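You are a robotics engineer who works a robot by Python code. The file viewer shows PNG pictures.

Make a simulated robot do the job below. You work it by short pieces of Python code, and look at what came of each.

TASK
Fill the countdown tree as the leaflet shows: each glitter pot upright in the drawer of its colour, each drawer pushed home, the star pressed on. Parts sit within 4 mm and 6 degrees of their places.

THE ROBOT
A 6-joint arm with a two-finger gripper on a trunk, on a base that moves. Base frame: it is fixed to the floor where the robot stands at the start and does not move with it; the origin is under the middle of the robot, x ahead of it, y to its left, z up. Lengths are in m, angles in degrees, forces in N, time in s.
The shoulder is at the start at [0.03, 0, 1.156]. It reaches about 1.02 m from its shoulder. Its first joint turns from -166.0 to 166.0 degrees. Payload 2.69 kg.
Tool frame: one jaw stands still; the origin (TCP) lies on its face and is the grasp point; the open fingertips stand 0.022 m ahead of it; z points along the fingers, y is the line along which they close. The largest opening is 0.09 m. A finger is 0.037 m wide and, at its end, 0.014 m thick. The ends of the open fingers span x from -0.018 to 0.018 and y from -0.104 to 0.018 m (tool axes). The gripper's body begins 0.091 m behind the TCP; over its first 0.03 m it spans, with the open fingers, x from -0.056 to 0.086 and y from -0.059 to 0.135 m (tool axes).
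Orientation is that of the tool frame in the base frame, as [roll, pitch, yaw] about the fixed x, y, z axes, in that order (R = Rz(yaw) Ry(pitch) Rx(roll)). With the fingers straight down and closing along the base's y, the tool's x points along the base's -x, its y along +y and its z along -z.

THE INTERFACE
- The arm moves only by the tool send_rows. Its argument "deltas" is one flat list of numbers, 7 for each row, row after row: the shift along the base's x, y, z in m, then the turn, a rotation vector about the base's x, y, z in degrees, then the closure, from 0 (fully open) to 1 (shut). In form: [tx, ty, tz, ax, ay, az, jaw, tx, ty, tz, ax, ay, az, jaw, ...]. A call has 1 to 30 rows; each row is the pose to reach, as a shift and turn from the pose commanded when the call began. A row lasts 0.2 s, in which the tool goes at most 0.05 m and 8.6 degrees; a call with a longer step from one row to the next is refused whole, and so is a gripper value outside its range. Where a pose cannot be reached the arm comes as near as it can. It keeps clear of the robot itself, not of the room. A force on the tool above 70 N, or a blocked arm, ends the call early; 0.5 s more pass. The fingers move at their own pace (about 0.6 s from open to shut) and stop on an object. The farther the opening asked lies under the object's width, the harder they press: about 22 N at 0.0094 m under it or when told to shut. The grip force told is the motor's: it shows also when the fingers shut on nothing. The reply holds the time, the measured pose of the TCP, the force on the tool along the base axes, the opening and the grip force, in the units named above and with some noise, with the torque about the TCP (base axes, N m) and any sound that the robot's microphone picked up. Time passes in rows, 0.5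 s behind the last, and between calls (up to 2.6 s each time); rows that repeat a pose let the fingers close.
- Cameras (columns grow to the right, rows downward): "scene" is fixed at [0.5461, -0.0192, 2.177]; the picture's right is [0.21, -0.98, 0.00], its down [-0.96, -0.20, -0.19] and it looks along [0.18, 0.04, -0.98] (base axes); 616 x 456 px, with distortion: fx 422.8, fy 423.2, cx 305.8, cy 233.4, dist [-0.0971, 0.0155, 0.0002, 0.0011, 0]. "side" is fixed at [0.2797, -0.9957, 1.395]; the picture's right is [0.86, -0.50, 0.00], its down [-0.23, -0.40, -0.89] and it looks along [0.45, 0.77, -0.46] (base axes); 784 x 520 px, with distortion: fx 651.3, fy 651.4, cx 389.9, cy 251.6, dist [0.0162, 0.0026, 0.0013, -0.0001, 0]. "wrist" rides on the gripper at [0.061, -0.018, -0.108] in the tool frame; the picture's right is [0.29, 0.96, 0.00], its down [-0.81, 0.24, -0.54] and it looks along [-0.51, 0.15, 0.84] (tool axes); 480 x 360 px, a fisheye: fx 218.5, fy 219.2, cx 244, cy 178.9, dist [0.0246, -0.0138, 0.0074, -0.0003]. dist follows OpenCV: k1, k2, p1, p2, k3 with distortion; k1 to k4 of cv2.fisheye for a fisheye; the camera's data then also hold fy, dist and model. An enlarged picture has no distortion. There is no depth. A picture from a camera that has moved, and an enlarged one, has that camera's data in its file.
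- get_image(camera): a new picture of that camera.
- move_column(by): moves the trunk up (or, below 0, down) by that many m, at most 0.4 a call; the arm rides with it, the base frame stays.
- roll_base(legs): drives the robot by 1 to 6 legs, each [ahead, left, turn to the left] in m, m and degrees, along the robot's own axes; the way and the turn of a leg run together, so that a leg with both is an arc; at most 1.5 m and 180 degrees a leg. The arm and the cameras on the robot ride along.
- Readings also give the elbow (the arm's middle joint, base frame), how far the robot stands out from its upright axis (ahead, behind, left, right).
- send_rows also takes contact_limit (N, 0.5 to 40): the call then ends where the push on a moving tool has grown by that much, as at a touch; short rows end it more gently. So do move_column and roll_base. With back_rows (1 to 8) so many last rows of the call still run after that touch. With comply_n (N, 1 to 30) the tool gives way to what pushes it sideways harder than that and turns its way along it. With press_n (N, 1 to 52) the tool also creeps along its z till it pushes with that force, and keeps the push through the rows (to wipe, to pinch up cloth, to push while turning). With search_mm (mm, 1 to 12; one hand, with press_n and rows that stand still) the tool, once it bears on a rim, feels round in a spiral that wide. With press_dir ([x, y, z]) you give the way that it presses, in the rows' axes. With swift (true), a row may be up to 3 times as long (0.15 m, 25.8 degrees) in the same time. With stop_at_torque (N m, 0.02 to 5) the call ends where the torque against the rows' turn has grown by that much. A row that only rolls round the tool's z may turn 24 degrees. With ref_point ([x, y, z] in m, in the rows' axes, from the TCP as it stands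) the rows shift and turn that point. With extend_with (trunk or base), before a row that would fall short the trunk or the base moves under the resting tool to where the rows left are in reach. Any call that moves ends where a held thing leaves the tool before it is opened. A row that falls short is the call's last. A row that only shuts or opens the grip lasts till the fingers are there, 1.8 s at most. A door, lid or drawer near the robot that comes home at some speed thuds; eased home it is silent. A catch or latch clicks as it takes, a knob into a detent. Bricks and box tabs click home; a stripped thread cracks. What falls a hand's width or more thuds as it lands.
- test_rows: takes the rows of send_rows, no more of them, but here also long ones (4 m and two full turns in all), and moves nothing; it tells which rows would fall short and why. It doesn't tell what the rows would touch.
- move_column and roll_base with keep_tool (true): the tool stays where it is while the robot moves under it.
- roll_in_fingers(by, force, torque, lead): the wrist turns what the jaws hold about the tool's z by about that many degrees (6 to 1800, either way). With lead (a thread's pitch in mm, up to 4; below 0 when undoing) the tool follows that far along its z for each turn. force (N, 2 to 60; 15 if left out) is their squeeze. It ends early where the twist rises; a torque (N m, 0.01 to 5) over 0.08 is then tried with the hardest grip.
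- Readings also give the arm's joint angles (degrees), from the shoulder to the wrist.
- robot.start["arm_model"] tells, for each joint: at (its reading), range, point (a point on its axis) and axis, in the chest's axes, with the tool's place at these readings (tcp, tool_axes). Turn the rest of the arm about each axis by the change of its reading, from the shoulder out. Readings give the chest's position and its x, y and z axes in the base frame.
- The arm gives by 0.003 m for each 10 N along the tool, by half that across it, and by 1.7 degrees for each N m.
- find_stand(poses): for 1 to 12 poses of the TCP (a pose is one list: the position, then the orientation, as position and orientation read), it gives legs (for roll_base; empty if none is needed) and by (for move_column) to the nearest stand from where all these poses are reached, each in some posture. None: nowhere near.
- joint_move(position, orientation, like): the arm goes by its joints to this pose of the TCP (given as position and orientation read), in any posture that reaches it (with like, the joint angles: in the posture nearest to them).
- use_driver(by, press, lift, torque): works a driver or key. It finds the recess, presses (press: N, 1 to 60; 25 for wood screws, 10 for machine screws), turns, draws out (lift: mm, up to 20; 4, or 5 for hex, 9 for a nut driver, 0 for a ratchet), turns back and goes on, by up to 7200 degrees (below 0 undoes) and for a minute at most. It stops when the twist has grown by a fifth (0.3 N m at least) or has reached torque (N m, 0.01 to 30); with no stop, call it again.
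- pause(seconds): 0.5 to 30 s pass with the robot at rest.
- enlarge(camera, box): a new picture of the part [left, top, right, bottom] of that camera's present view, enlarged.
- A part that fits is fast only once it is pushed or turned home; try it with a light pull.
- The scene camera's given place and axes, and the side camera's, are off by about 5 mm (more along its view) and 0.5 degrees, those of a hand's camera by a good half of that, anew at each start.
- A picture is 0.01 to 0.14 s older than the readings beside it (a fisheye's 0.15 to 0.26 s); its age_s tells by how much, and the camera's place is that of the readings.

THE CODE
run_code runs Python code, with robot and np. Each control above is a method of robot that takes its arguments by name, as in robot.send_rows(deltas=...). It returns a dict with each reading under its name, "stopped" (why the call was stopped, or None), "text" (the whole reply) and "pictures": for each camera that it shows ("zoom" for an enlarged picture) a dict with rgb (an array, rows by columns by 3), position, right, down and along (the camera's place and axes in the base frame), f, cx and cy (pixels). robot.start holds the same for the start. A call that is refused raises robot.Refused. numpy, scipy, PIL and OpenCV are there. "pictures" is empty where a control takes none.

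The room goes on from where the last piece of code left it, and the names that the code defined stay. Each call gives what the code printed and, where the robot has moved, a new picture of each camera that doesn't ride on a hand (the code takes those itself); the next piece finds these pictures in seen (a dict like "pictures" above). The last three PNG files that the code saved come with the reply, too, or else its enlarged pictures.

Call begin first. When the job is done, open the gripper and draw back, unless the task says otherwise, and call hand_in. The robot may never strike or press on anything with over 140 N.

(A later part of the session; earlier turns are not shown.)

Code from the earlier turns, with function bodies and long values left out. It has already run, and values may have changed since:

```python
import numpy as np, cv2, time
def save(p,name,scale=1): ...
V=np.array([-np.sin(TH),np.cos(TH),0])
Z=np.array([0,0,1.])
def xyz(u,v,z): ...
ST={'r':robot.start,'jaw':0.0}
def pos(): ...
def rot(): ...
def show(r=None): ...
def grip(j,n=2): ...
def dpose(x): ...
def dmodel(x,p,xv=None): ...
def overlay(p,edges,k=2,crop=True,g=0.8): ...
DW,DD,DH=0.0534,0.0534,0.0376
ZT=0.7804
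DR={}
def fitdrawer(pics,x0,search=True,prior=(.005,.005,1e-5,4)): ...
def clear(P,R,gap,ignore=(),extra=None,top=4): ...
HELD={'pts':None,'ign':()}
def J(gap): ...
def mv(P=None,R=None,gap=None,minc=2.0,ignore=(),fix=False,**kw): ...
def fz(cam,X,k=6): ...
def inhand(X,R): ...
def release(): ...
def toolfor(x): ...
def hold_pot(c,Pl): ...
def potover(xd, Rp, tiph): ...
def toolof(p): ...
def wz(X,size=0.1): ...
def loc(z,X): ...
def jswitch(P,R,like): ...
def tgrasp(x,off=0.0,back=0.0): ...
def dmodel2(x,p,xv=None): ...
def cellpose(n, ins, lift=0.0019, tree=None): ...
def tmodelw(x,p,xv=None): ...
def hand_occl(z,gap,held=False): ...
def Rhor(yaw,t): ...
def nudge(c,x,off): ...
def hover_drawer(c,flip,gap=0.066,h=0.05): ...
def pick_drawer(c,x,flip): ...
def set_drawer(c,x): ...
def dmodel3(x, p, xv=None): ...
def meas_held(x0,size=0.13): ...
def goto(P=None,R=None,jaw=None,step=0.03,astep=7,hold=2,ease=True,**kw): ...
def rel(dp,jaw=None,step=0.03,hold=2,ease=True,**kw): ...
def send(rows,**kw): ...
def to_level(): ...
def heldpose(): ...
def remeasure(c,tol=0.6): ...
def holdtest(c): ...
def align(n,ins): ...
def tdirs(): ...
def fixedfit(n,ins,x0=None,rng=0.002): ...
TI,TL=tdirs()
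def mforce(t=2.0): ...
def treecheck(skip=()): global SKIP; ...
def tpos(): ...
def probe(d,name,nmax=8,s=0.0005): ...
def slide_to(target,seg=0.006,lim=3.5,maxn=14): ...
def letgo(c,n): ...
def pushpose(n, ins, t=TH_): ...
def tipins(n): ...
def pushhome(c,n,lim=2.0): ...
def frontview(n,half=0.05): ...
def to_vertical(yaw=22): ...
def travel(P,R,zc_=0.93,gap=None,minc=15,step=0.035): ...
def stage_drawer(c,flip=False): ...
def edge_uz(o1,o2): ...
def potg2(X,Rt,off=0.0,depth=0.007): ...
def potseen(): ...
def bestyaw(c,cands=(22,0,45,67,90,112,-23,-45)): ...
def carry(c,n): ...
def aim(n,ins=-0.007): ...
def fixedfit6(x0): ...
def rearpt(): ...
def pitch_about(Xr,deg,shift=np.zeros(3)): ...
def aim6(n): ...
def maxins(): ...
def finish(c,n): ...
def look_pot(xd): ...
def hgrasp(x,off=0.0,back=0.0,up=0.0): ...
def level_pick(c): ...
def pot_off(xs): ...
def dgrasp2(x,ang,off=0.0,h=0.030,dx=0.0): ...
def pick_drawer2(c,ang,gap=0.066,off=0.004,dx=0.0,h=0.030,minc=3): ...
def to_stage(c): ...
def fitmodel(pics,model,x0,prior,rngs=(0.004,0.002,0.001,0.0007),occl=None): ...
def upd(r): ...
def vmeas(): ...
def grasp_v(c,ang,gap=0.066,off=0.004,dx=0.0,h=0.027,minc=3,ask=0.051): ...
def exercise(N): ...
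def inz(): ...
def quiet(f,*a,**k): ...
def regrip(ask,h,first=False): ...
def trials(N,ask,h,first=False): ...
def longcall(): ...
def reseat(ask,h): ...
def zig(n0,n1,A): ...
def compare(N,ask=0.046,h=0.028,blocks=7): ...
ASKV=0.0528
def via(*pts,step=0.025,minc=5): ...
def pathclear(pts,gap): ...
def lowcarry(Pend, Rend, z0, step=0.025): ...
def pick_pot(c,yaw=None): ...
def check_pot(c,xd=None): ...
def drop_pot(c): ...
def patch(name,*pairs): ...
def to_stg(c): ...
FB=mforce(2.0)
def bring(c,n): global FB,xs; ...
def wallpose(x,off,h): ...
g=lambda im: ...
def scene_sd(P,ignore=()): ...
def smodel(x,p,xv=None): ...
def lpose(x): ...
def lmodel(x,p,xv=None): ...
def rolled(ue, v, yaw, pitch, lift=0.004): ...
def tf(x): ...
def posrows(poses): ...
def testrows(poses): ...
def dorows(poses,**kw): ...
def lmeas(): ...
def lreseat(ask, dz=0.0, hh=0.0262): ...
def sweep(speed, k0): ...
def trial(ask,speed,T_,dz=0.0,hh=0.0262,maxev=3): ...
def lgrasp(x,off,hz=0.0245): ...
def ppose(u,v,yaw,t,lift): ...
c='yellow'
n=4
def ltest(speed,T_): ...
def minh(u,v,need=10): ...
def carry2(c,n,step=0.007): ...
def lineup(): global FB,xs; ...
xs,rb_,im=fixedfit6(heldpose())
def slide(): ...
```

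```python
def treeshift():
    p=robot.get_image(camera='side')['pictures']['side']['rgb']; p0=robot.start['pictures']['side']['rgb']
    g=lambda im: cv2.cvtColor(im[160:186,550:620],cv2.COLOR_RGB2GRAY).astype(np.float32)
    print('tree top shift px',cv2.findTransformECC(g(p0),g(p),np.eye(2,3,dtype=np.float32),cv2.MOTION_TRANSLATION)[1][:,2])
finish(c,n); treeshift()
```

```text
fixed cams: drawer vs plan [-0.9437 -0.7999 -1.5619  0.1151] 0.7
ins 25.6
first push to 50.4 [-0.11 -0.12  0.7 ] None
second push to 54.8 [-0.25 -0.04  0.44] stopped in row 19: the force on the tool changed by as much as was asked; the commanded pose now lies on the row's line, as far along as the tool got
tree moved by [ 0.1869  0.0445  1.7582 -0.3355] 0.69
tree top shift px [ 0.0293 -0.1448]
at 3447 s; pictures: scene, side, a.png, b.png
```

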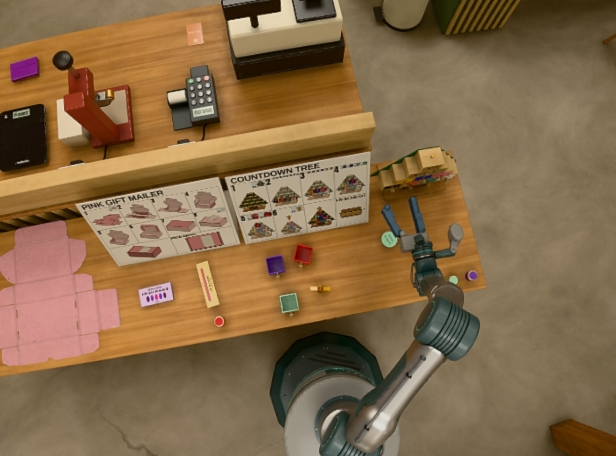

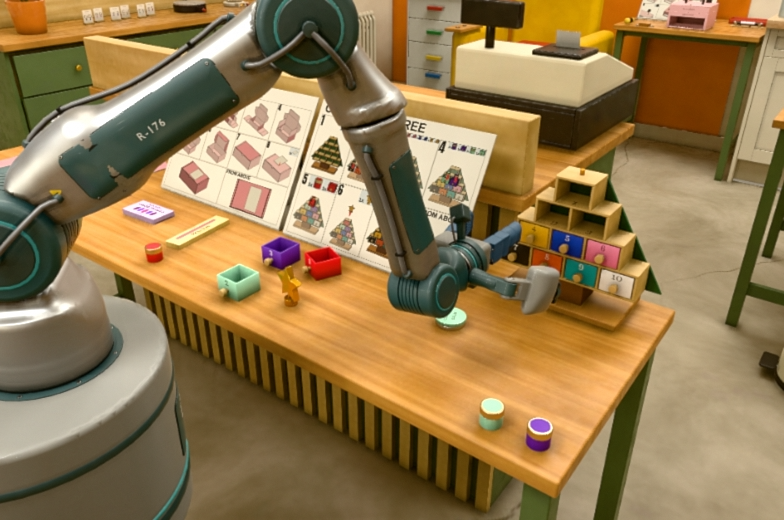

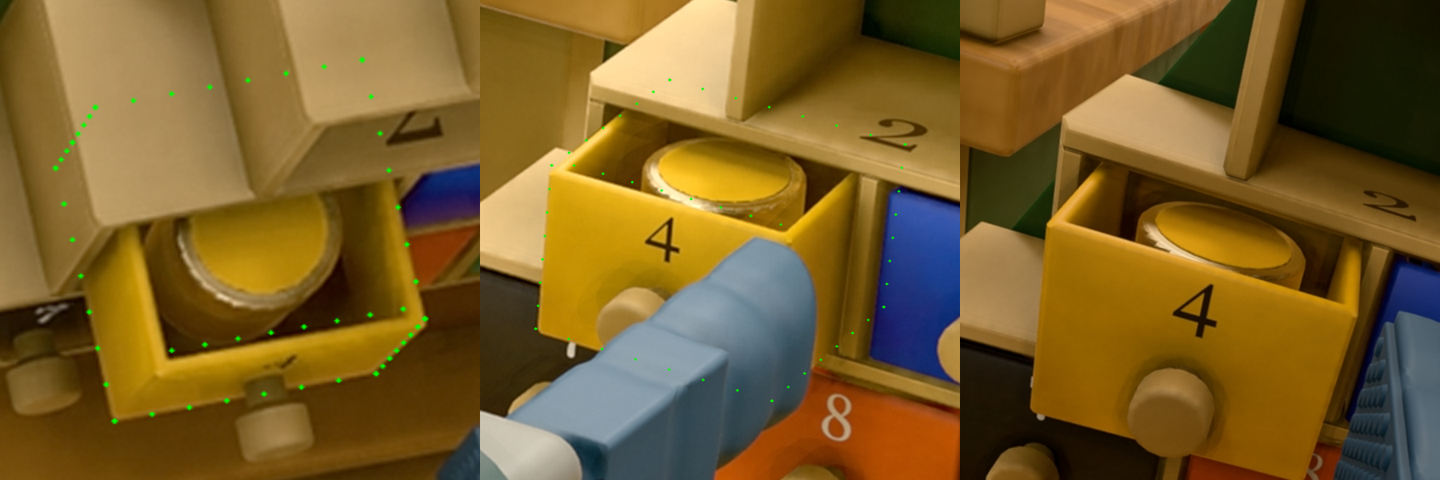

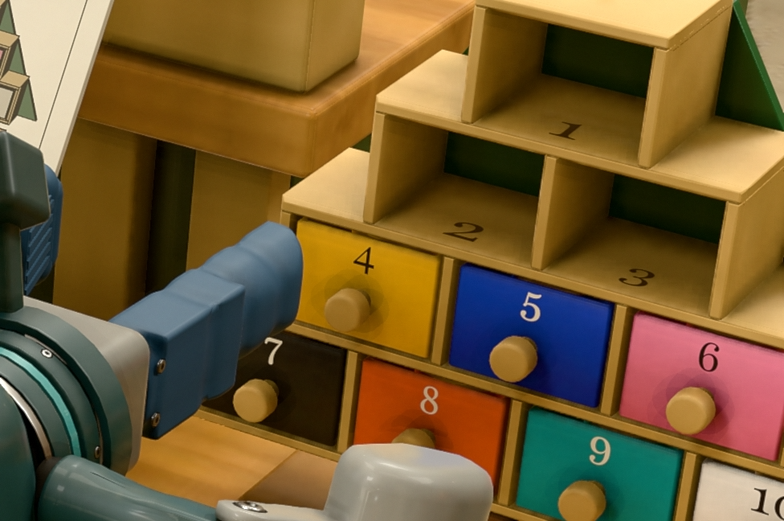

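```python
c='purple'; n=3; STG=np.array([.525,-.540,ZT,0.5])
to_vertical(); ig=('d_'+c,'k_'+c)
for sh in (0,0.02,0.03):
    Pg,Rg=dgrasp2(DR[c]+[0,sh,0,0],0,0.004,0.028,0); print(sh,clear(Pg,Rg,0.066,ignore=ig))
Pg,Rg=wallpose(DR[c],0.004,0.034); print(clear(Pg,Rg,0.013,ignore=ig))
print(travel(Pg,Rg,0.91,gap=0.013)); mv(np.r_[Pg[:2],ZT+DH+0.022+0.010],Rg,gap=0.013,minc=5,step=0.02)
z=wz(xyz(*DR[c][:3])+[0,0,0.02],0.13)
x,q,info=fitmodel([z],dmodel,DR[c],[.003,.003,.0005,1.5],occl=hand_occl(z,0.013)); print('seen',x-DR[c],round(q,2),sum(i[2] for i in info))
save(overlay(z,dmodel(x,z),crop=False),'a.png',0.6)
```

```text
(62.0, 'k_yellow', 'fixed')
(107.0, 'tree3', 'fixed')
(142.1, 'p_mint', 'moving')
0 [(2.3, 'd_red', 'moving'), (6.0, 'table', 'fixed'), (13.2, 'k_red', 'moving'), (70.1, 'leafCD', 'moving')]
0.02 [(6.0, 'table', 'fixed'), (22.0, 'd_red', 'moving'), (32.8, 'k_red', 'moving'), (70.1, 'leafCD', 'moving')]
0.03 [(6.0, 'table', 'fixed'), (32.0, 'd_red', 'moving'), (42.7, 'k_red', 'moving'), (70.1, 'leafCD', 'moving')]
[(12.0, 'table', 'fixed'), (44.4, 'd_red', 'moving'), (60.6, 'k_red', 'moving'), (72.7, 'leafCD', 'moving')]
(52.9, 'star', 'fixed')
seen [ 0.0004 -0.0012 -0.0004  0.8918] 0.87 61
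at 3463 s; pictures: scene, side, a.png
```

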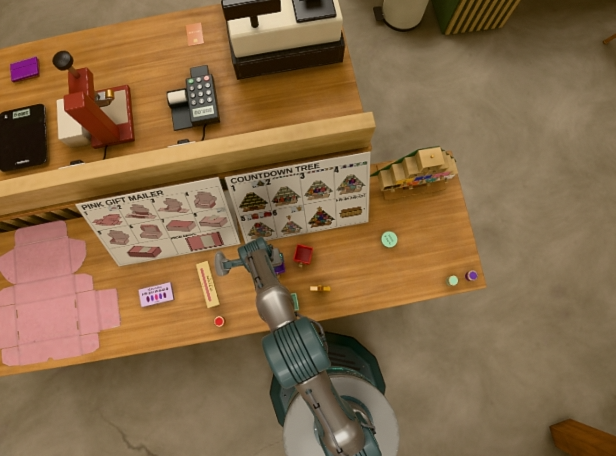

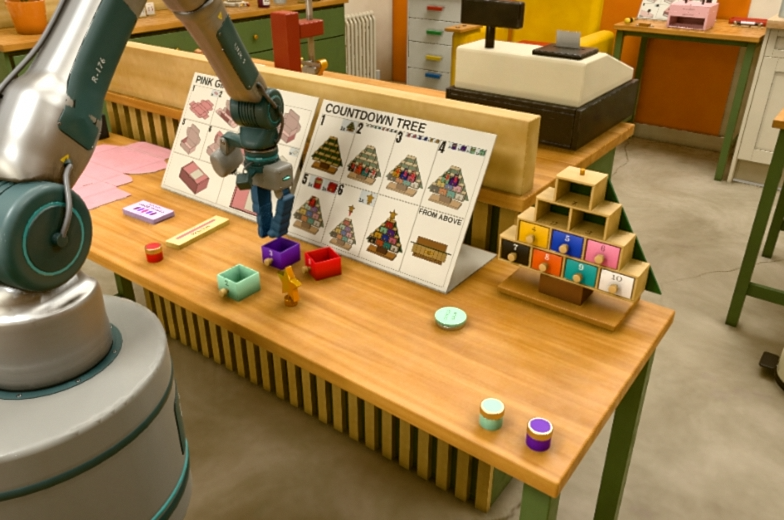

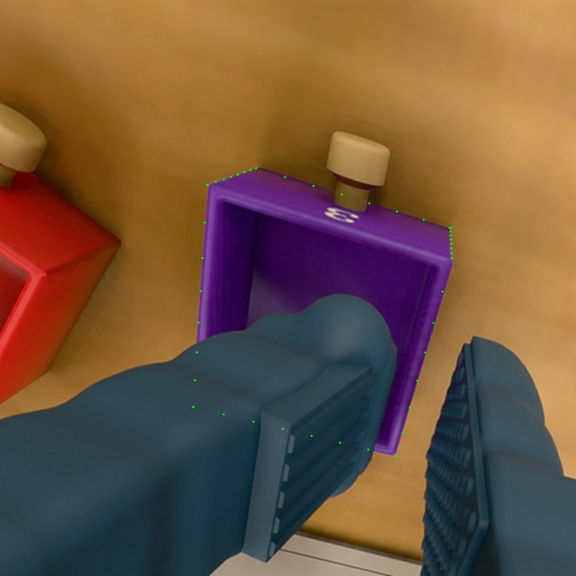

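```python
xm=(x+DR[c])/2; xm[2]=ZT
Pg,Rg=wallpose(xm,0.004,0.034)
mv(np.r_[Pg[:2],pos()[2]],Rg,ignore=ig)
print(mv(Pg,Rg,ignore=ig,step=0.004,contact_limit=2.5))
rel(Rg.apply([0,-0.003,0]),step=0.002); grip(J(0.0062),3)
r=rel(0.019*V,step=0.004,contact_limit=3); show()
grip(J(0.012)); rel(0.002*V,step=0.002); rel([0,0,0.045],step=0.01)
x0=xm+[0,0.0175,0,0]
x,q,info=fitdrawer([fz('side',xyz(*x0[:3])+[0,0,.02])],x0); print(x,q); DR[c]=x
Pg,Rg=dgrasp2(DR[c],0,0.004,0.028,0); cl=clear(Pg,Rg,0.066,ignore=ig); print(cl)
assert cl[1][0]>7 and q>0.7
grasp_v(c,0,ask=ASKV+0.0003,h=0.028)
rel([0,0,0.005],step=0.003); show(); z=wz(dpose(heldpose())[0]+[0,0,0.02],0.13); save(overlay(z,dmodel(heldpose()[:4],z),crop=False),'a.png',0.6)
```

```text
(12.0, 'table', 'fixed')
uvz [ 0.6618 -0.1075  0.8152] ori [179.7, 0.4, -155.7] F [0.9, -0.2, 0.3] gap 0.0057 grip 0.1 q [-40.1, 41.8, 0.0, 106.2, 0.3, 31.3, 15.9] stop None []
[ 0.6641 -0.1367  0.7804  2.4237] 0.7976190476190477
[(6.0, 'table', 'fixed'), (19.9, 'd_red', 'moving'), (30.5, 'k_red', 'moving'), (70.2, 'leafCD', 'moving')]
(70.0, 'd_purple', 'fixed')
seen [0.0001 0.0014 0.0003 0.3683] 0.89 82
(6.0, 'table', 'fixed')
grip 0.055 3.1 in hand [  1.1111 -25.9585  28.3261] [-179.3912    0.0282  179.3695] 0.91
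uvz [ 0.6618 -0.1078  0.8144] ori [-179.4, 0.1, -155.1] F [0.4, 0.7, -0.2] gap 0.055 grip 3.5 q [-40.4, 42.3, 0.0, 105.6, -0.9, 32.1, 16.6] stop None []
at 3487 s; pictures: scene, side, a.png
```

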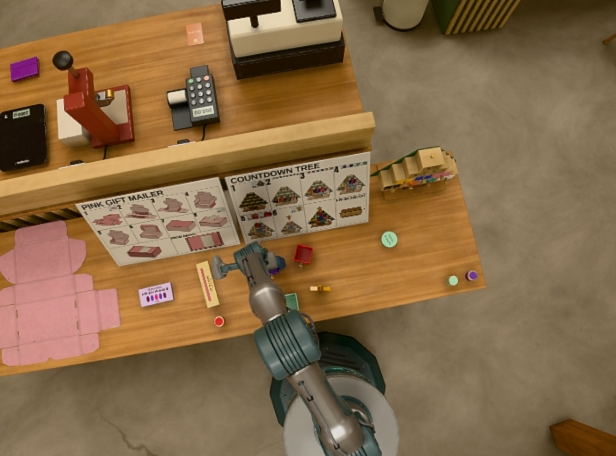

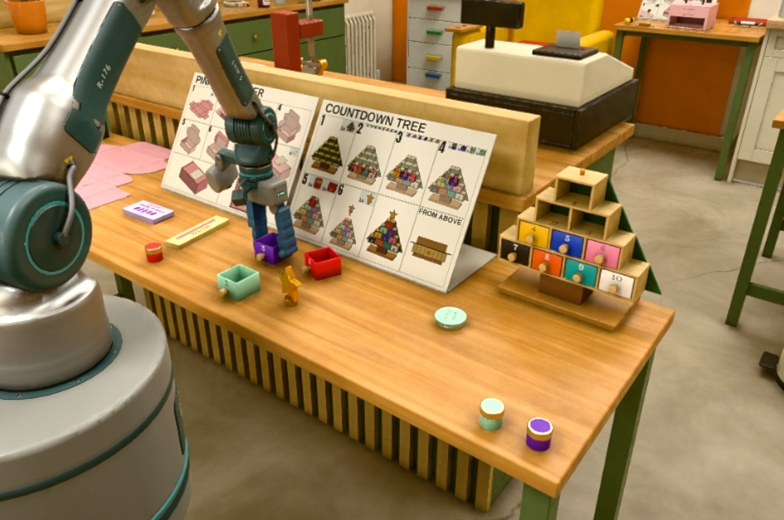

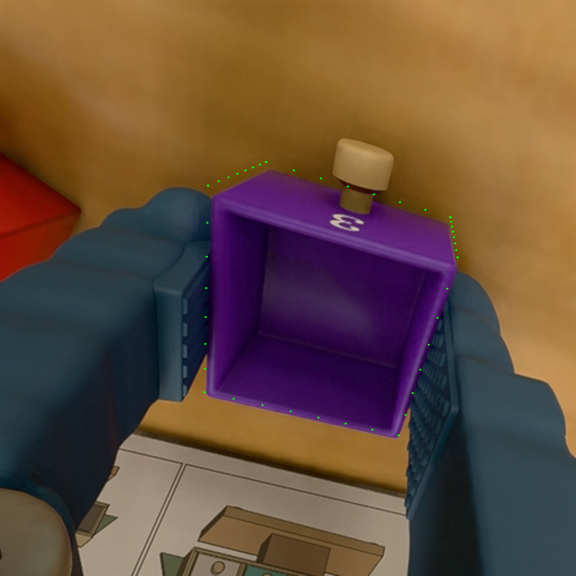

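```python
to_stg(c); pick_pot(c); x,off=drop_pot(c); print(x,off)
```

```text
route 0.046 0.635 (8.4, 'd_red', 'held')
(7.0, 'table', 'held')
set down at [-2.1191  0.3245 -0.5481]
staged [ 0.5239 -0.5391  0.7804  0.5097] 1.0
yaw -45 [(31.4, 'p_mint', 'fixed'), (151.8, 'k_white', 'handle')]
seen [ 0.5524 -0.664   0.    ] 0.013415604525485453 2.109008944042216e-05
gripped [ -0.21 -15.29   5.08] 13.35 0.0317 5.3
pot in hand [ -0.21 -15.3    5.08] 13.34 0.06 0.0317
route 0.01 0.62 (9.9, 'd_purple', 'held')
drawer [ 0.5232 -0.5386  0.7804  0.4637] 0.71 59 pot [-0.0002 -0.0153  0.0051] off [ 0.0006 -0.    ]
tip above rim 0.2 True
drawer [ 0.5224 -0.5396  0.7804  0.2899] 0.73 59 pot [-0.0002 -0.0153  0.0051] off [-0.0004  0.0004]
drawer [ 0.5246 -0.539   0.7795  0.3976] 0.9 POT OFF (depth,left) [-0.2112  0.1504] r 13.42 0.02
drawer [ 0.5242 -0.5394  0.7804  0.4073] 1.0
[ 0.5246 -0.539   0.7795  0.3976] [-0.0002  0.0002  0.034 ]
at 3556 s; pictures: scene, side, a.png
```

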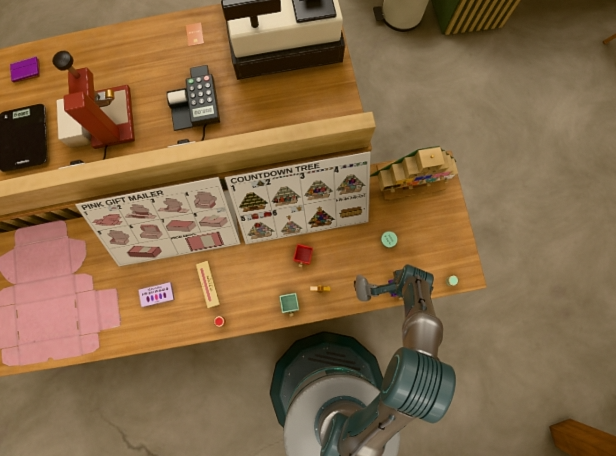

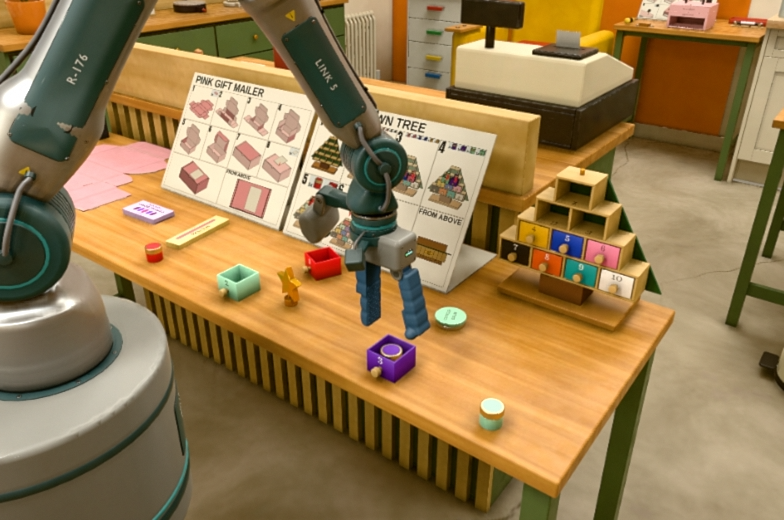

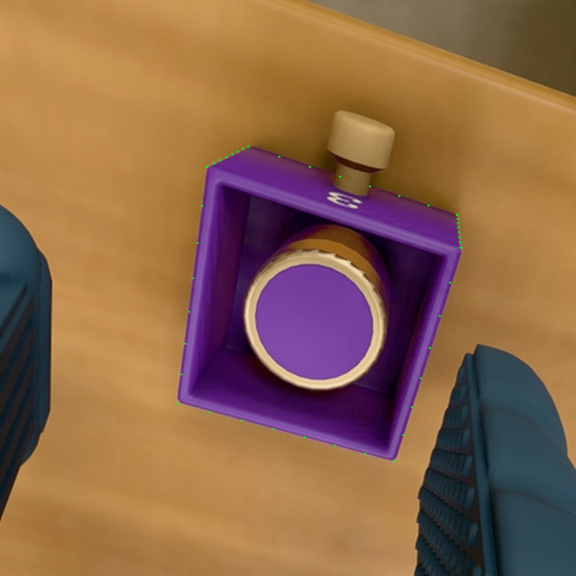

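```python
def aim6(n):
    for k in range(5):
        xs,rb_,im=fixedfit6(heldpose()); el=rb_[1]; ez=rb_[2]-0.0016
        if (abs(el)<0.0007 and abs(ez)<0.0007) or k==4: break
        if abs(el)>0.005 or abs(ez)>0.005: save(im,'b.png'); raise Exception('far off')
        rel(0.8*(-el*TL-ez*Z),step=0.002)
    save(im,'b.png'); return xs,rb_
to_level(); z1,x1=level_pick(c); show(); assert ST['r']['grasp_force']>2.5
carry2(c,n); lineup()
```

```text
(48.6, 'd_purple', 'fixed')
(96.8, 'd_purple', 'fixed')
(105.7, 'd_purple', 'moving')
seen [-0.001  -0.0007 -0.002  -0.5158] 0.94 97
 before grip [-1.2 -3.7  3.2] 0.99
 before grip [-0.3  0.9 -0.5] 0.95
held [ 0.5241 -0.5407  0.783   0.0617 -0.3473 -0.1686] 0.98 61 gap 0.0537 in hand [-25.33 -26.07  26.77] [-0.16 -0.36 -0.37]
uvz [ 0.4993 -0.5677  0.81  ] ori [-179.3, -88.0, 21.8] F [-0.7, -0.6, -0.4] gap 0.0537 grip 5.2 q [47.9, 68.7, 0.0, 130.2, 109.7, 94.6, -17.9] stop None []
clearance (12.6, 'k_blue', 'held') (16.1, 'table', 'handle')
fixed cams [ 0.8105 -0.6954  0.932   1.0293  0.2378 -0.1543] 0.9 rear bottom edge (in,left,up) [-7.43  1.37  1.71]
fixed cams [ 0.8111 -0.697   0.9315  1.0472  0.228  -0.1552] 0.88 rear bottom edge (in,left,up) [-6.85 -0.26  1.26]
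held [ 0.8097 -0.697   0.9308  0.5317  0.1217 -0.3184] 0.98 61 gap 0.0537 in hand [-25.17 -25.96  26.54] [-0.25 -0.44 -0.56]
pot offset [('scene', array([-0.4, -0.4]), np.float64(13.4), np.float64(0.03)), ('side', array([1.7, 0.7]), np.float64(13.5), np.float64(0.13))]
[ 0.8111 -0.697   0.9315  1.0472  0.228  -0.1552] [-0.0069 -0.0003  0.0013] 0.029321665121184837 [-8.87 -1.77  1.03  0.05  0.24 -0.21] [ 0.07  0.04 -0.37]
at 3602 s; pictures: scene, side, b.png, a.png
```

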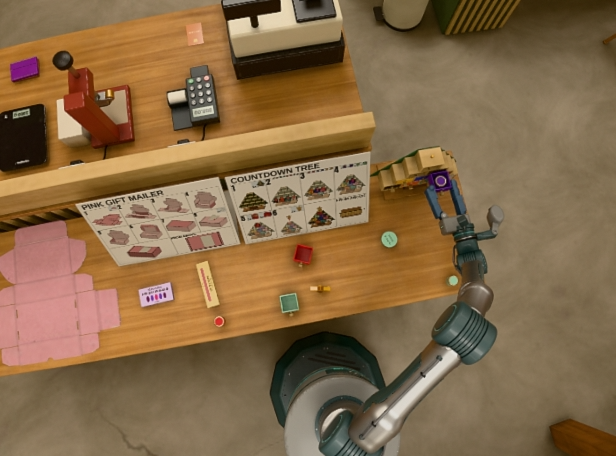

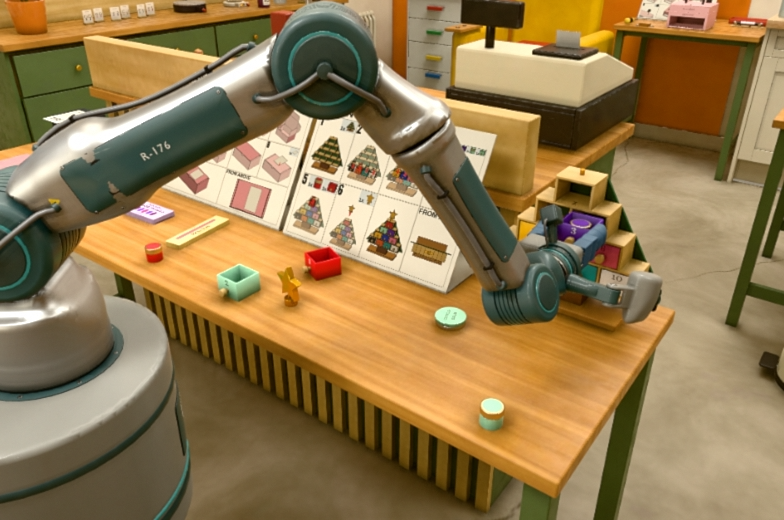

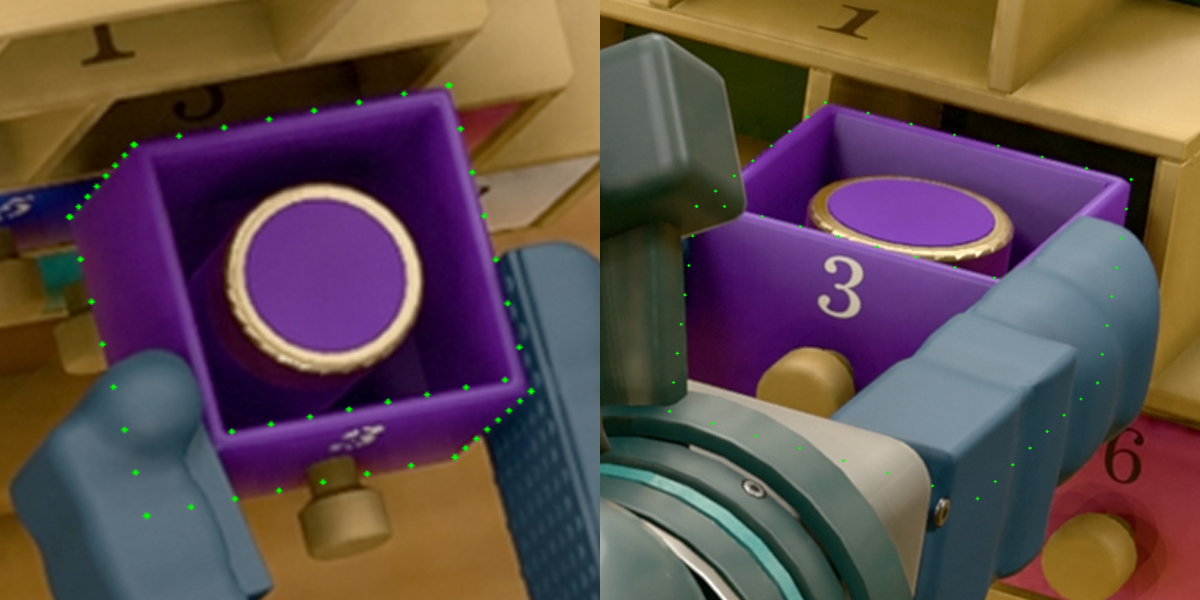

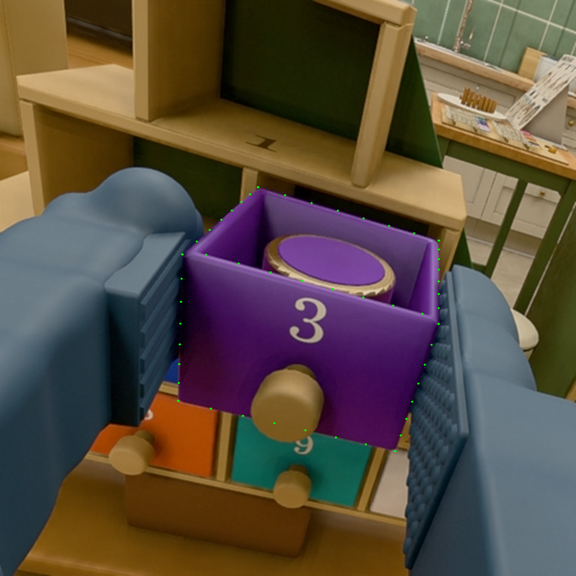

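```python
patch('slide_to',("        cor_=np.zeros(3)\n","        if f[0]<-1.2: raise Exception('pushing the tree')\n        cor_=np.zeros(3)\n"),("stops>=3","stops>=4"))
def slide():
    slide_to(maxins()-0.0030,seg=0.007,lim=2.8); show(); z=wz(dpose(heldpose())[0]+[0,0,0.02],0.13); save(z,'a.png',1); save(fz('side',dpose(heldpose())[0]+[0,0,0.02],5),'b.png',0.7); treeshift()
slide()
```

```text
[ 0.85 -1.03  1.53  0.05  0.24 -0.2 ] [-0.17 -0.17 -0.21] 0.0537 
[ 7.39 -2.85  0.58  0.05  0.14 -0.19] [-0.18  0.58 -0.21] 0.0537 
[14.31  0.11  0.93  0.05  0.24 -0.21] [-0.1  -0.06 -0.04] 0.0537 
[21.52 -1.71  0.43 -0.05  0.24 -0.2 ] [-0.05 -0.06 -0.26] 0.0537 
[25.88 -2.44  1.73 -0.05  0.24 -0.21] [-0.02  0.   -0.02] 0.0537 
uvz [ 0.8186 -0.725   0.9584] ori [179.0, -87.4, 23.8] F [0.7, 1.2, -0.1] gap 0.0537 grip 4.9 q [24.8, 58.7, 0.0, 85.8, 125.6, 64.7, 28.0] stop None []
tree top shift px [ 0.024  -0.1023]
at 3617 s; pictures: scene, side, a.png, b.png
```

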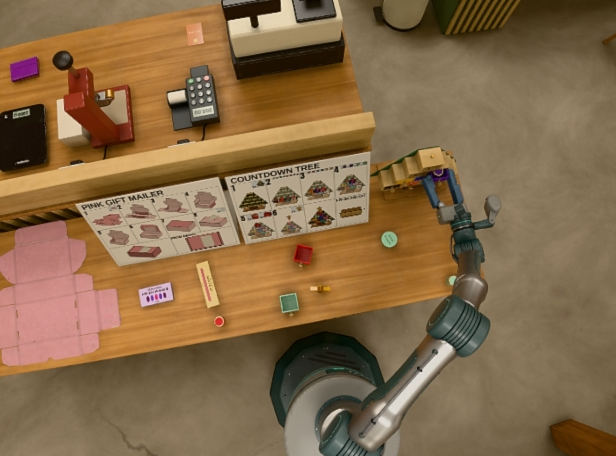

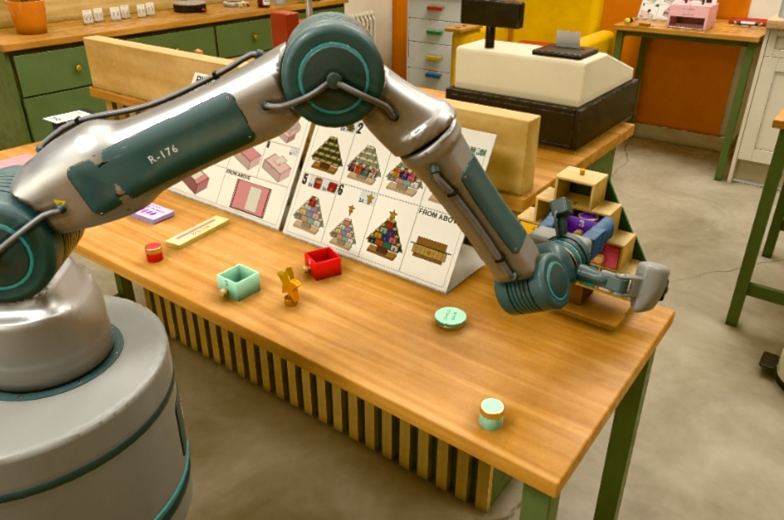

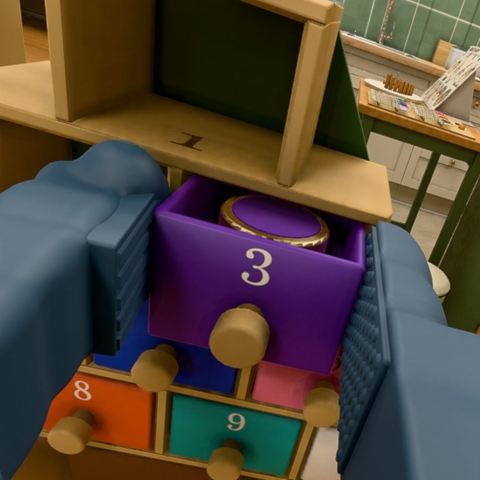

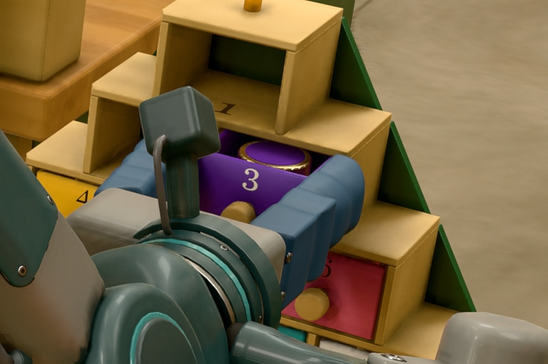

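```python
patch('pushhome',("d=0.0575-tipins(n)","d=0.0565-tipins(n)"))
finish(c,n); treeshift()
```

```text
fixed cams: drawer vs plan [-0.3406 -0.1307 -1.3552 -0.4425] 0.66
ins 25.5
first push to 49.0 [-0.17 -0.15  0.44] None
second push to 53.0 [ 0.13 -0.03  0.11] stopped in row 21: the force on the tool changed by as much as was asked; the commanded pose now lies on the row's line, as far along as the tool got
tree moved by [ 0.2059 -0.0763  1.8167 -0.0791] 0.64
tree top shift px [ 0.0113 -0.1099]
at 3637 s; pictures: scene, side, a.png, b.png
```

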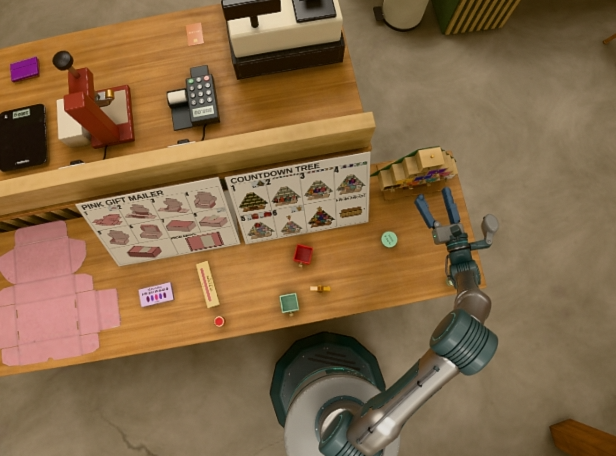

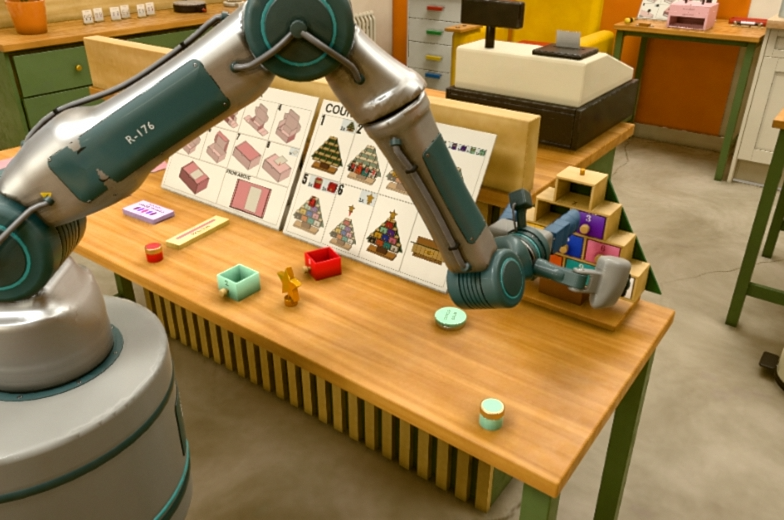

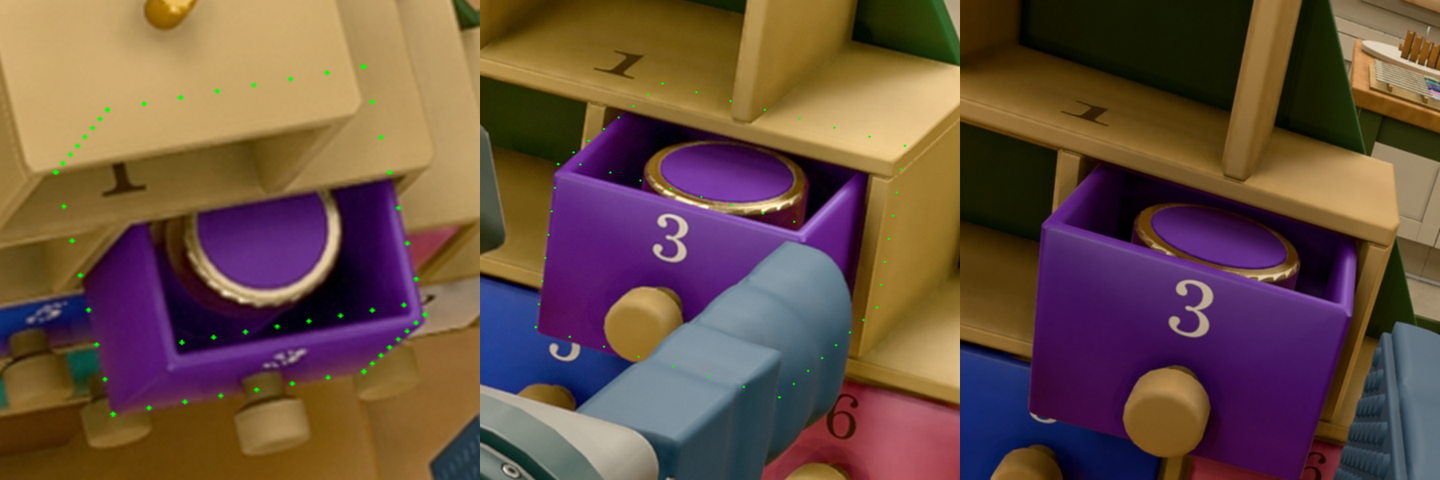

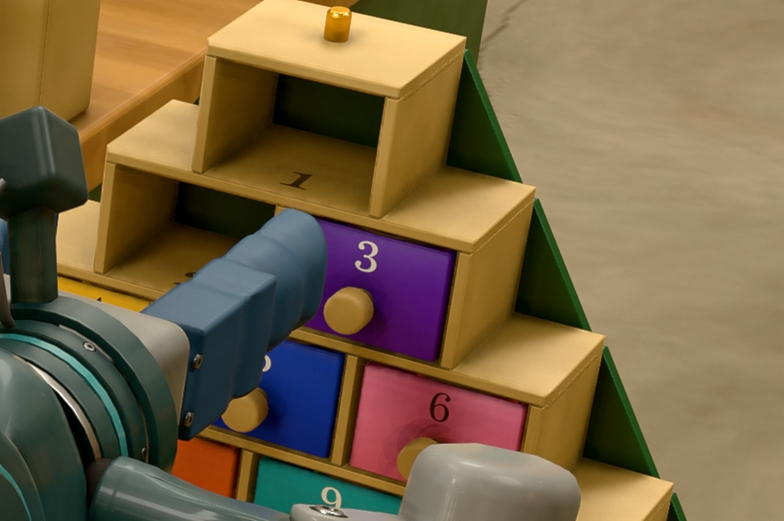

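```python
c='mint'; n=2; ig=('d_'+c,'k_'+c)
to_vertical()
x,q,info=fitdrawer([fz('side',xyz(*DR[c][:3])+[0,0,.02])],DR[c]); print(x,q,DR[c])
for sh in (0,0.02):
    for g_ in (0.066,0.063):
        Pg,Rg=dgrasp2(DR[c]+[0,sh,0,0],0,0.004,0.028,0); print(sh,g_,clear(Pg,Rg,g_,ignore=ig))
save(fz('side',xyz(.56,-.26,.81),5),'a.png'); save(fz('scene',xyz(.56,-.26,.81),6),'b.png')
```

```text
(60.1, 'k_purple', 'fixed')
(109.5, 'tree3', 'fixed')
(142.7, 'p_mint', 'moving')
[ 0.535  -0.1788  0.7804 -0.1242] 1.0 [ 0.535  -0.1787  0.7804  0.0171]
0 0.066 [(6.0, 'table', 'fixed'), (16.9, 'star', 'moving'), (84.6, 'k_red', 'moving'), (88.7, 'p_red', 'handle')]
0 0.063 [(6.0, 'table', 'fixed'), (19.6, 'star', 'moving'), (85.0, 'k_red', 'moving'), (88.7, 'p_red', 'handle')]
0.02 0.066 [(6.0, 'table', 'fixed'), (36.6, 'star', 'moving'), (79.1, 'p_red', 'handle'), (89.0, 'k_red', 'moving')]
0.02 0.063 [(6.0, 'table', 'fixed'), (39.4, 'star', 'moving'), (79.1, 'p_red', 'handle'), (90.1, 'k_red', 'moving')]
at 3645 s; pictures: scene, side, a.png, b.png
```

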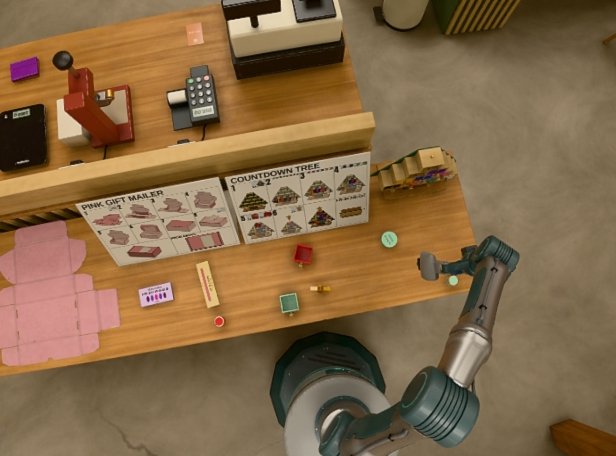

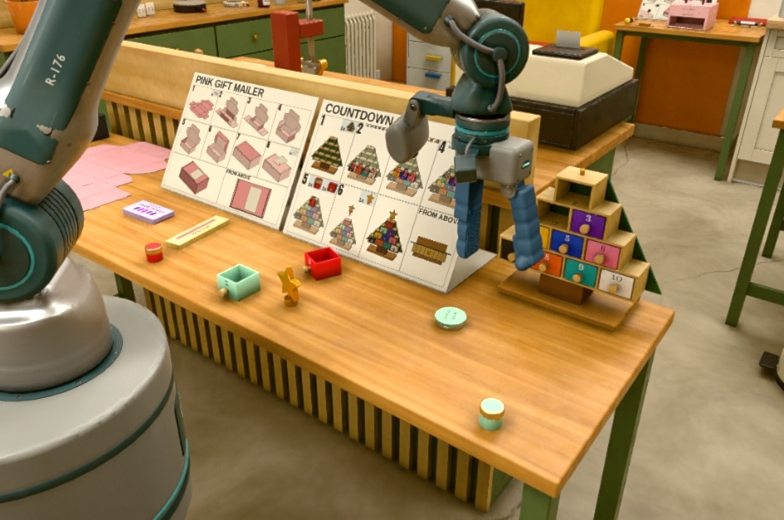

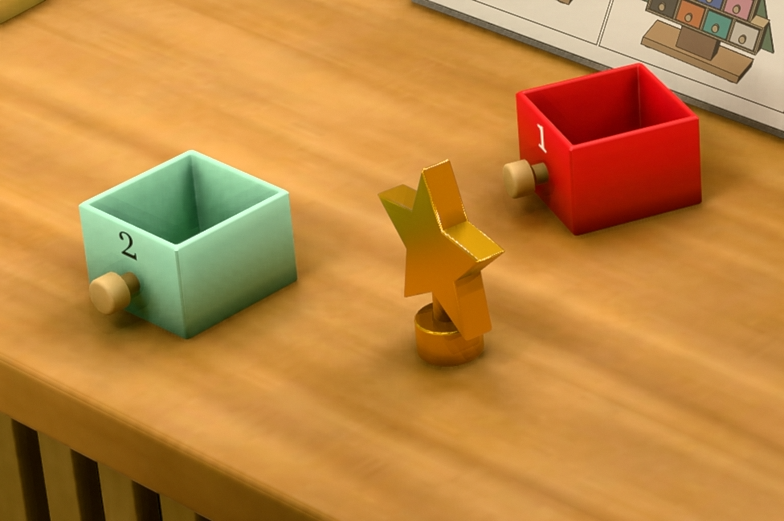

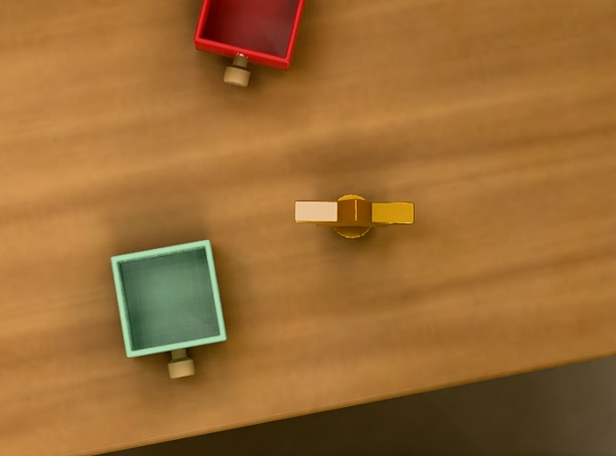

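```python
grasp_v(c,0,ask=ASKV+0.0002,h=0.028)
rel([0,0,0.005],step=0.003); show(); z=wz(dpose(heldpose())[0]+[0,0,0.02],0.13); save(overlay(z,dmodel(heldpose()[:4],z),crop=False),'a.png',0.5)
assert ST['r']['grasp_force']>2
to_stg(c)
```

```text
(37.8, 'star', 'fixed')
seen [ 0.0002  0.0008 -0.0007  0.5816] 0.89 83
(6.0, 'table', 'fixed')
grip 0.0551 4.7 in hand [  0.5139 -25.9332  27.1204] [-179.4961    0.1453  179.5622] 0.94
uvz [ 0.535  -0.1512  0.8128] ori [-179.7, -0.2, -157.8] F [0.9, -0.6, 0.0] gap 0.0551 grip 5.2 q [-40.3, 32.4, 0.0, 130.0, -0.9, 17.7, 19.2] stop None []
route 0.046 0.635 (8.2, 'd_red', 'held')
STOPPED stopped in row 23: the held thing left the tool; the commanded pose is now the measured one
uvz [ 0.6336 -0.3062  0.8538] ori [-179.6, -0.2, -157.7] F [0.0, 0.3, 0.1] gap 0.0532 grip 0.1 q [-18.7, 33.0, 0.0, 116.3, -0.7, 30.7, -2.7] stop stopped in row 23: the held thing left the tool; the commanded pose is now the measured one []
Traceback (most recent call last):
  File "code143", line 4, in <module>
    to_stg(c)
    ~~~~~~^^^
  File "code91", line 2, in to_stg
    Pp,Rp=toolfor(STG); lowcarry(Pp+[0,0,0.008],Rp,Pp[2]); set_drawer(c,STG)
                        ~~~~~~~~^^^^^^^^^^^^^^^^^^^^^^^^^
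  File "code24", line 13, in mv
    if r['stopped']: show(); raise Exception('stopped: '+str(r['stopped']))
                             ^^^^^^^^^^^^^^^^^^^^^^^^^^^^^^^^^^^^^^^^^^^^^^
Exception: stopped: stopped in row 23: the held thing left the tool; the commanded pose is now the measured one
at 3671 s; pictures: scene, side, a.png
```

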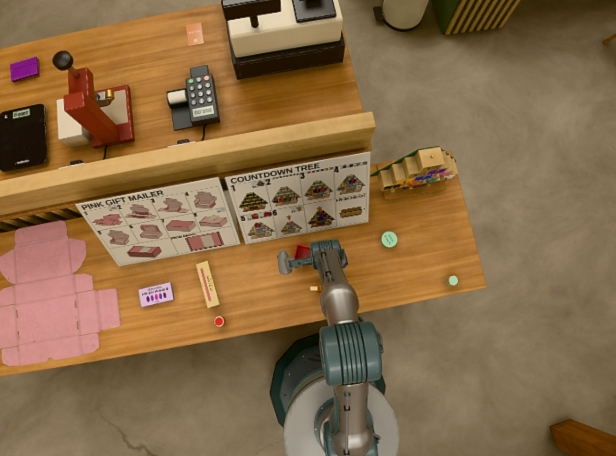

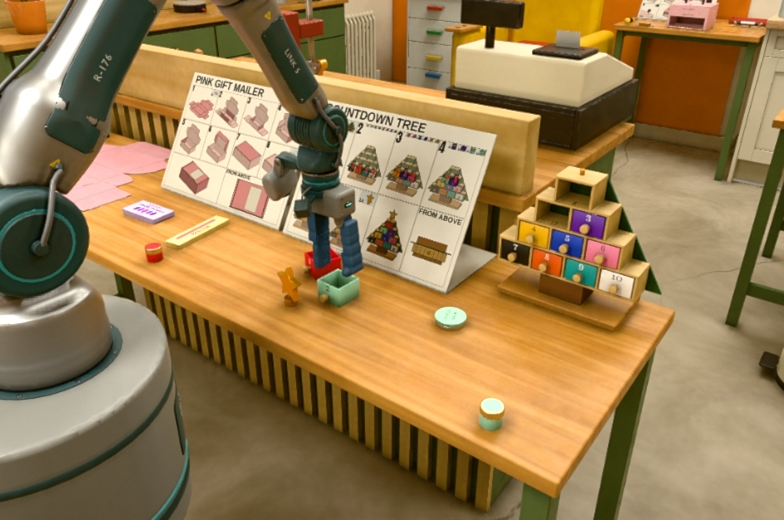

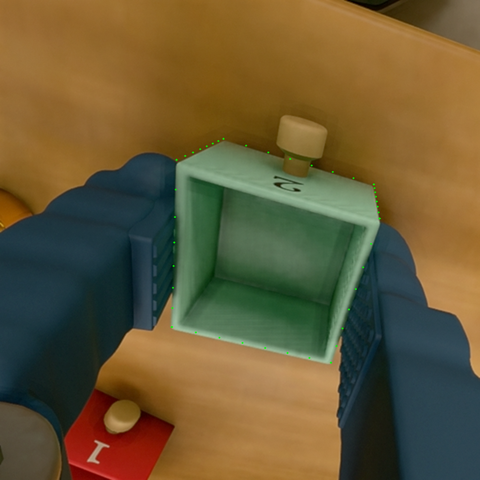

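```python
xh=heldpose(); release(); grip(J(0.066)); rel([0,0,0.06],step=0.02)
x0=np.array([xh[0],xh[1]+0.01,ZT,0.]); pd=fz('side',xyz(.62,-.30,.80),4)
best=None
for du in(-.008,0,.008):
    for dv in(-.008,0,.008,.016):
        x,q,info=fitmodel([pd],dmodel,x0+[du,dv,0,0],(.005,.005,1e-5,4)); s=q*sum(i[2] for i in info)
        if best is None or s>best[0]: best=(s,x,q)
print(best); DR[c]=best[1]
xr,q,info=fitmodel([pd],dmodel,DR['red'],(.003,.003,1e-5,3)); print('red',xr-DR['red'],q)
save(overlay(pd,dmodel(DR[c],pd)+dmodel(DR['red'],pd),crop=False),'a.png',0.7)
```

```text
(81.0, array([ 0.6316, -0.3362,  0.7804, -2.6224]), 0.9642857142857143)
red [-0.      0.0001 -0.     -0.0431] 0.9240506329113924
at 3673 s; pictures: scene, side, a.png
```

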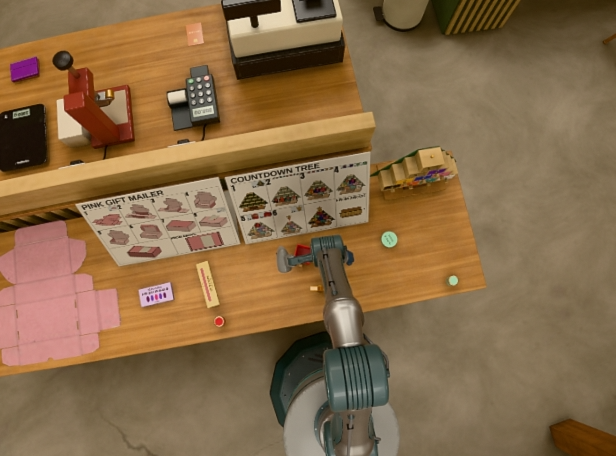

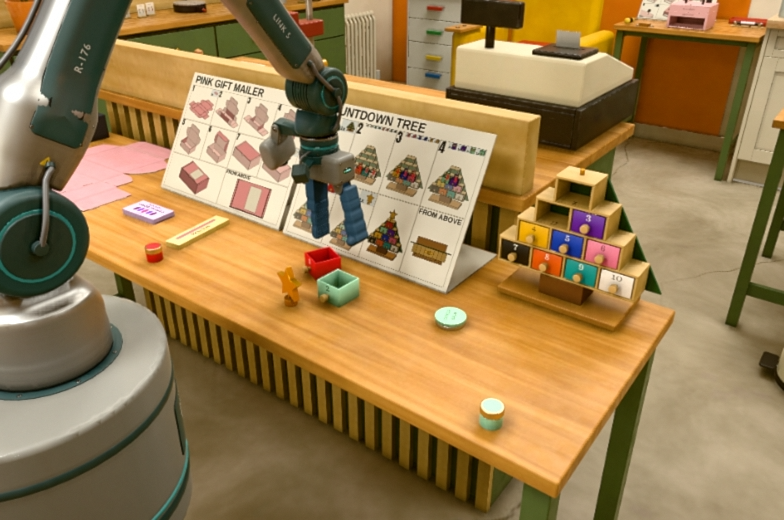

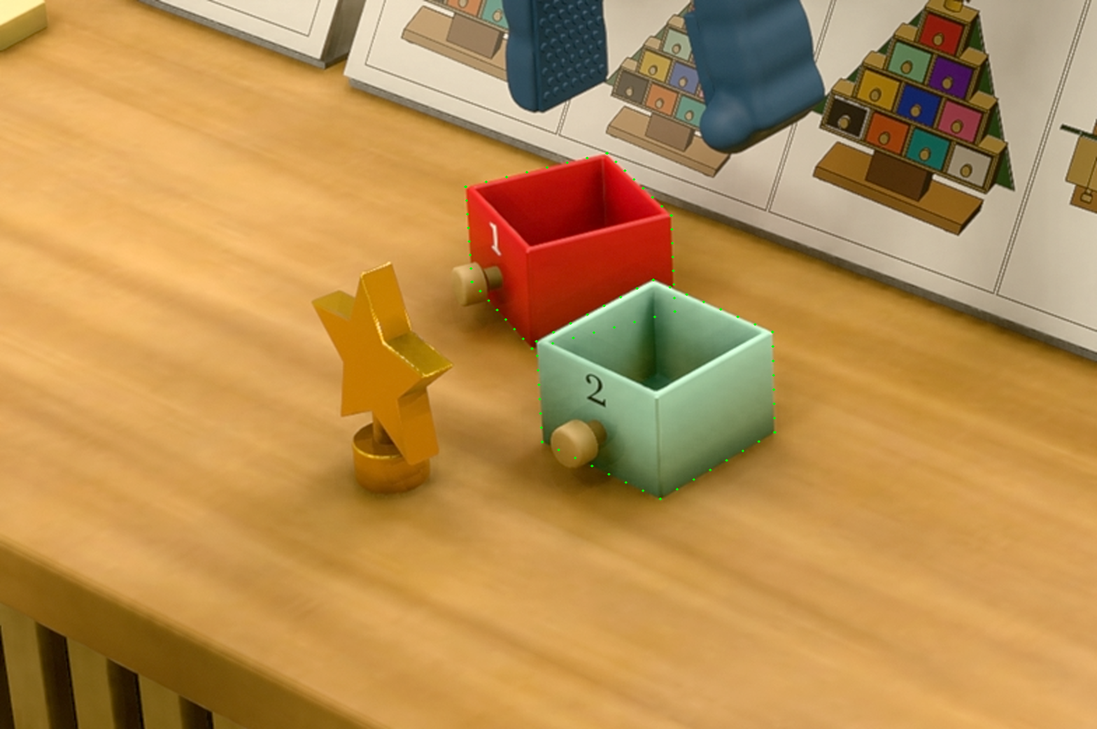

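```python
Pg,Rg=dgrasp2(DR[c],0,0.004,0.028,0); cl=clear(Pg,Rg,0.066,ignore=ig); print(cl); assert cl[1][0]>7
grasp_v(c,0,ask=0.0515,h=0.028)
rel([0,0,0.004],step=0.003)
via([.62,-.42,ZT+0.005,0],[STG[0],STG[1],ZT+0.005,STG[3]],step=0.01,minc=2)
set_drawer(c,STG); x,q,info=fitdrawer([fz('side',xyz(*STG[:3])+[0,0,.02])],STG); DR[c]=x; print('staged',x,round(q,2))
```

```text
[(6.0, 'table', 'fixed'), (19.5, 'd_red', 'fixed'), (40.4, 'k_red', 'fixed'), (41.3, 'star', 'fixed')]
(55.5, 'star', 'fixed')
seen [-0.0002 -0.0011 -0.0001  0.5852] 0.9 82
(6.0, 'table', 'fixed')
grip 0.0549 8.3 in hand [ -0.2763 -25.9333  27.5183] [-179.7621   -0.1044  179.7554] 0.93
[0.62, -0.42, 0.7854, 0] (3.7, 'table', 'held') 0.0549
[np.float64(0.525), np.float64(-0.54), 0.7854, np.float64(0.5)] (5.0, 'table', 'held') 0.0549
(6.4, 'table', 'held')
set down at [-0.0915  0.7279  0.19  ]
staged [ 0.5246 -0.541   0.7804  0.2927] 1.0
at 3700 s; pictures: scene, side, 2782_zoom.png, 2788_zoom.png, 2799_zoom.png
```

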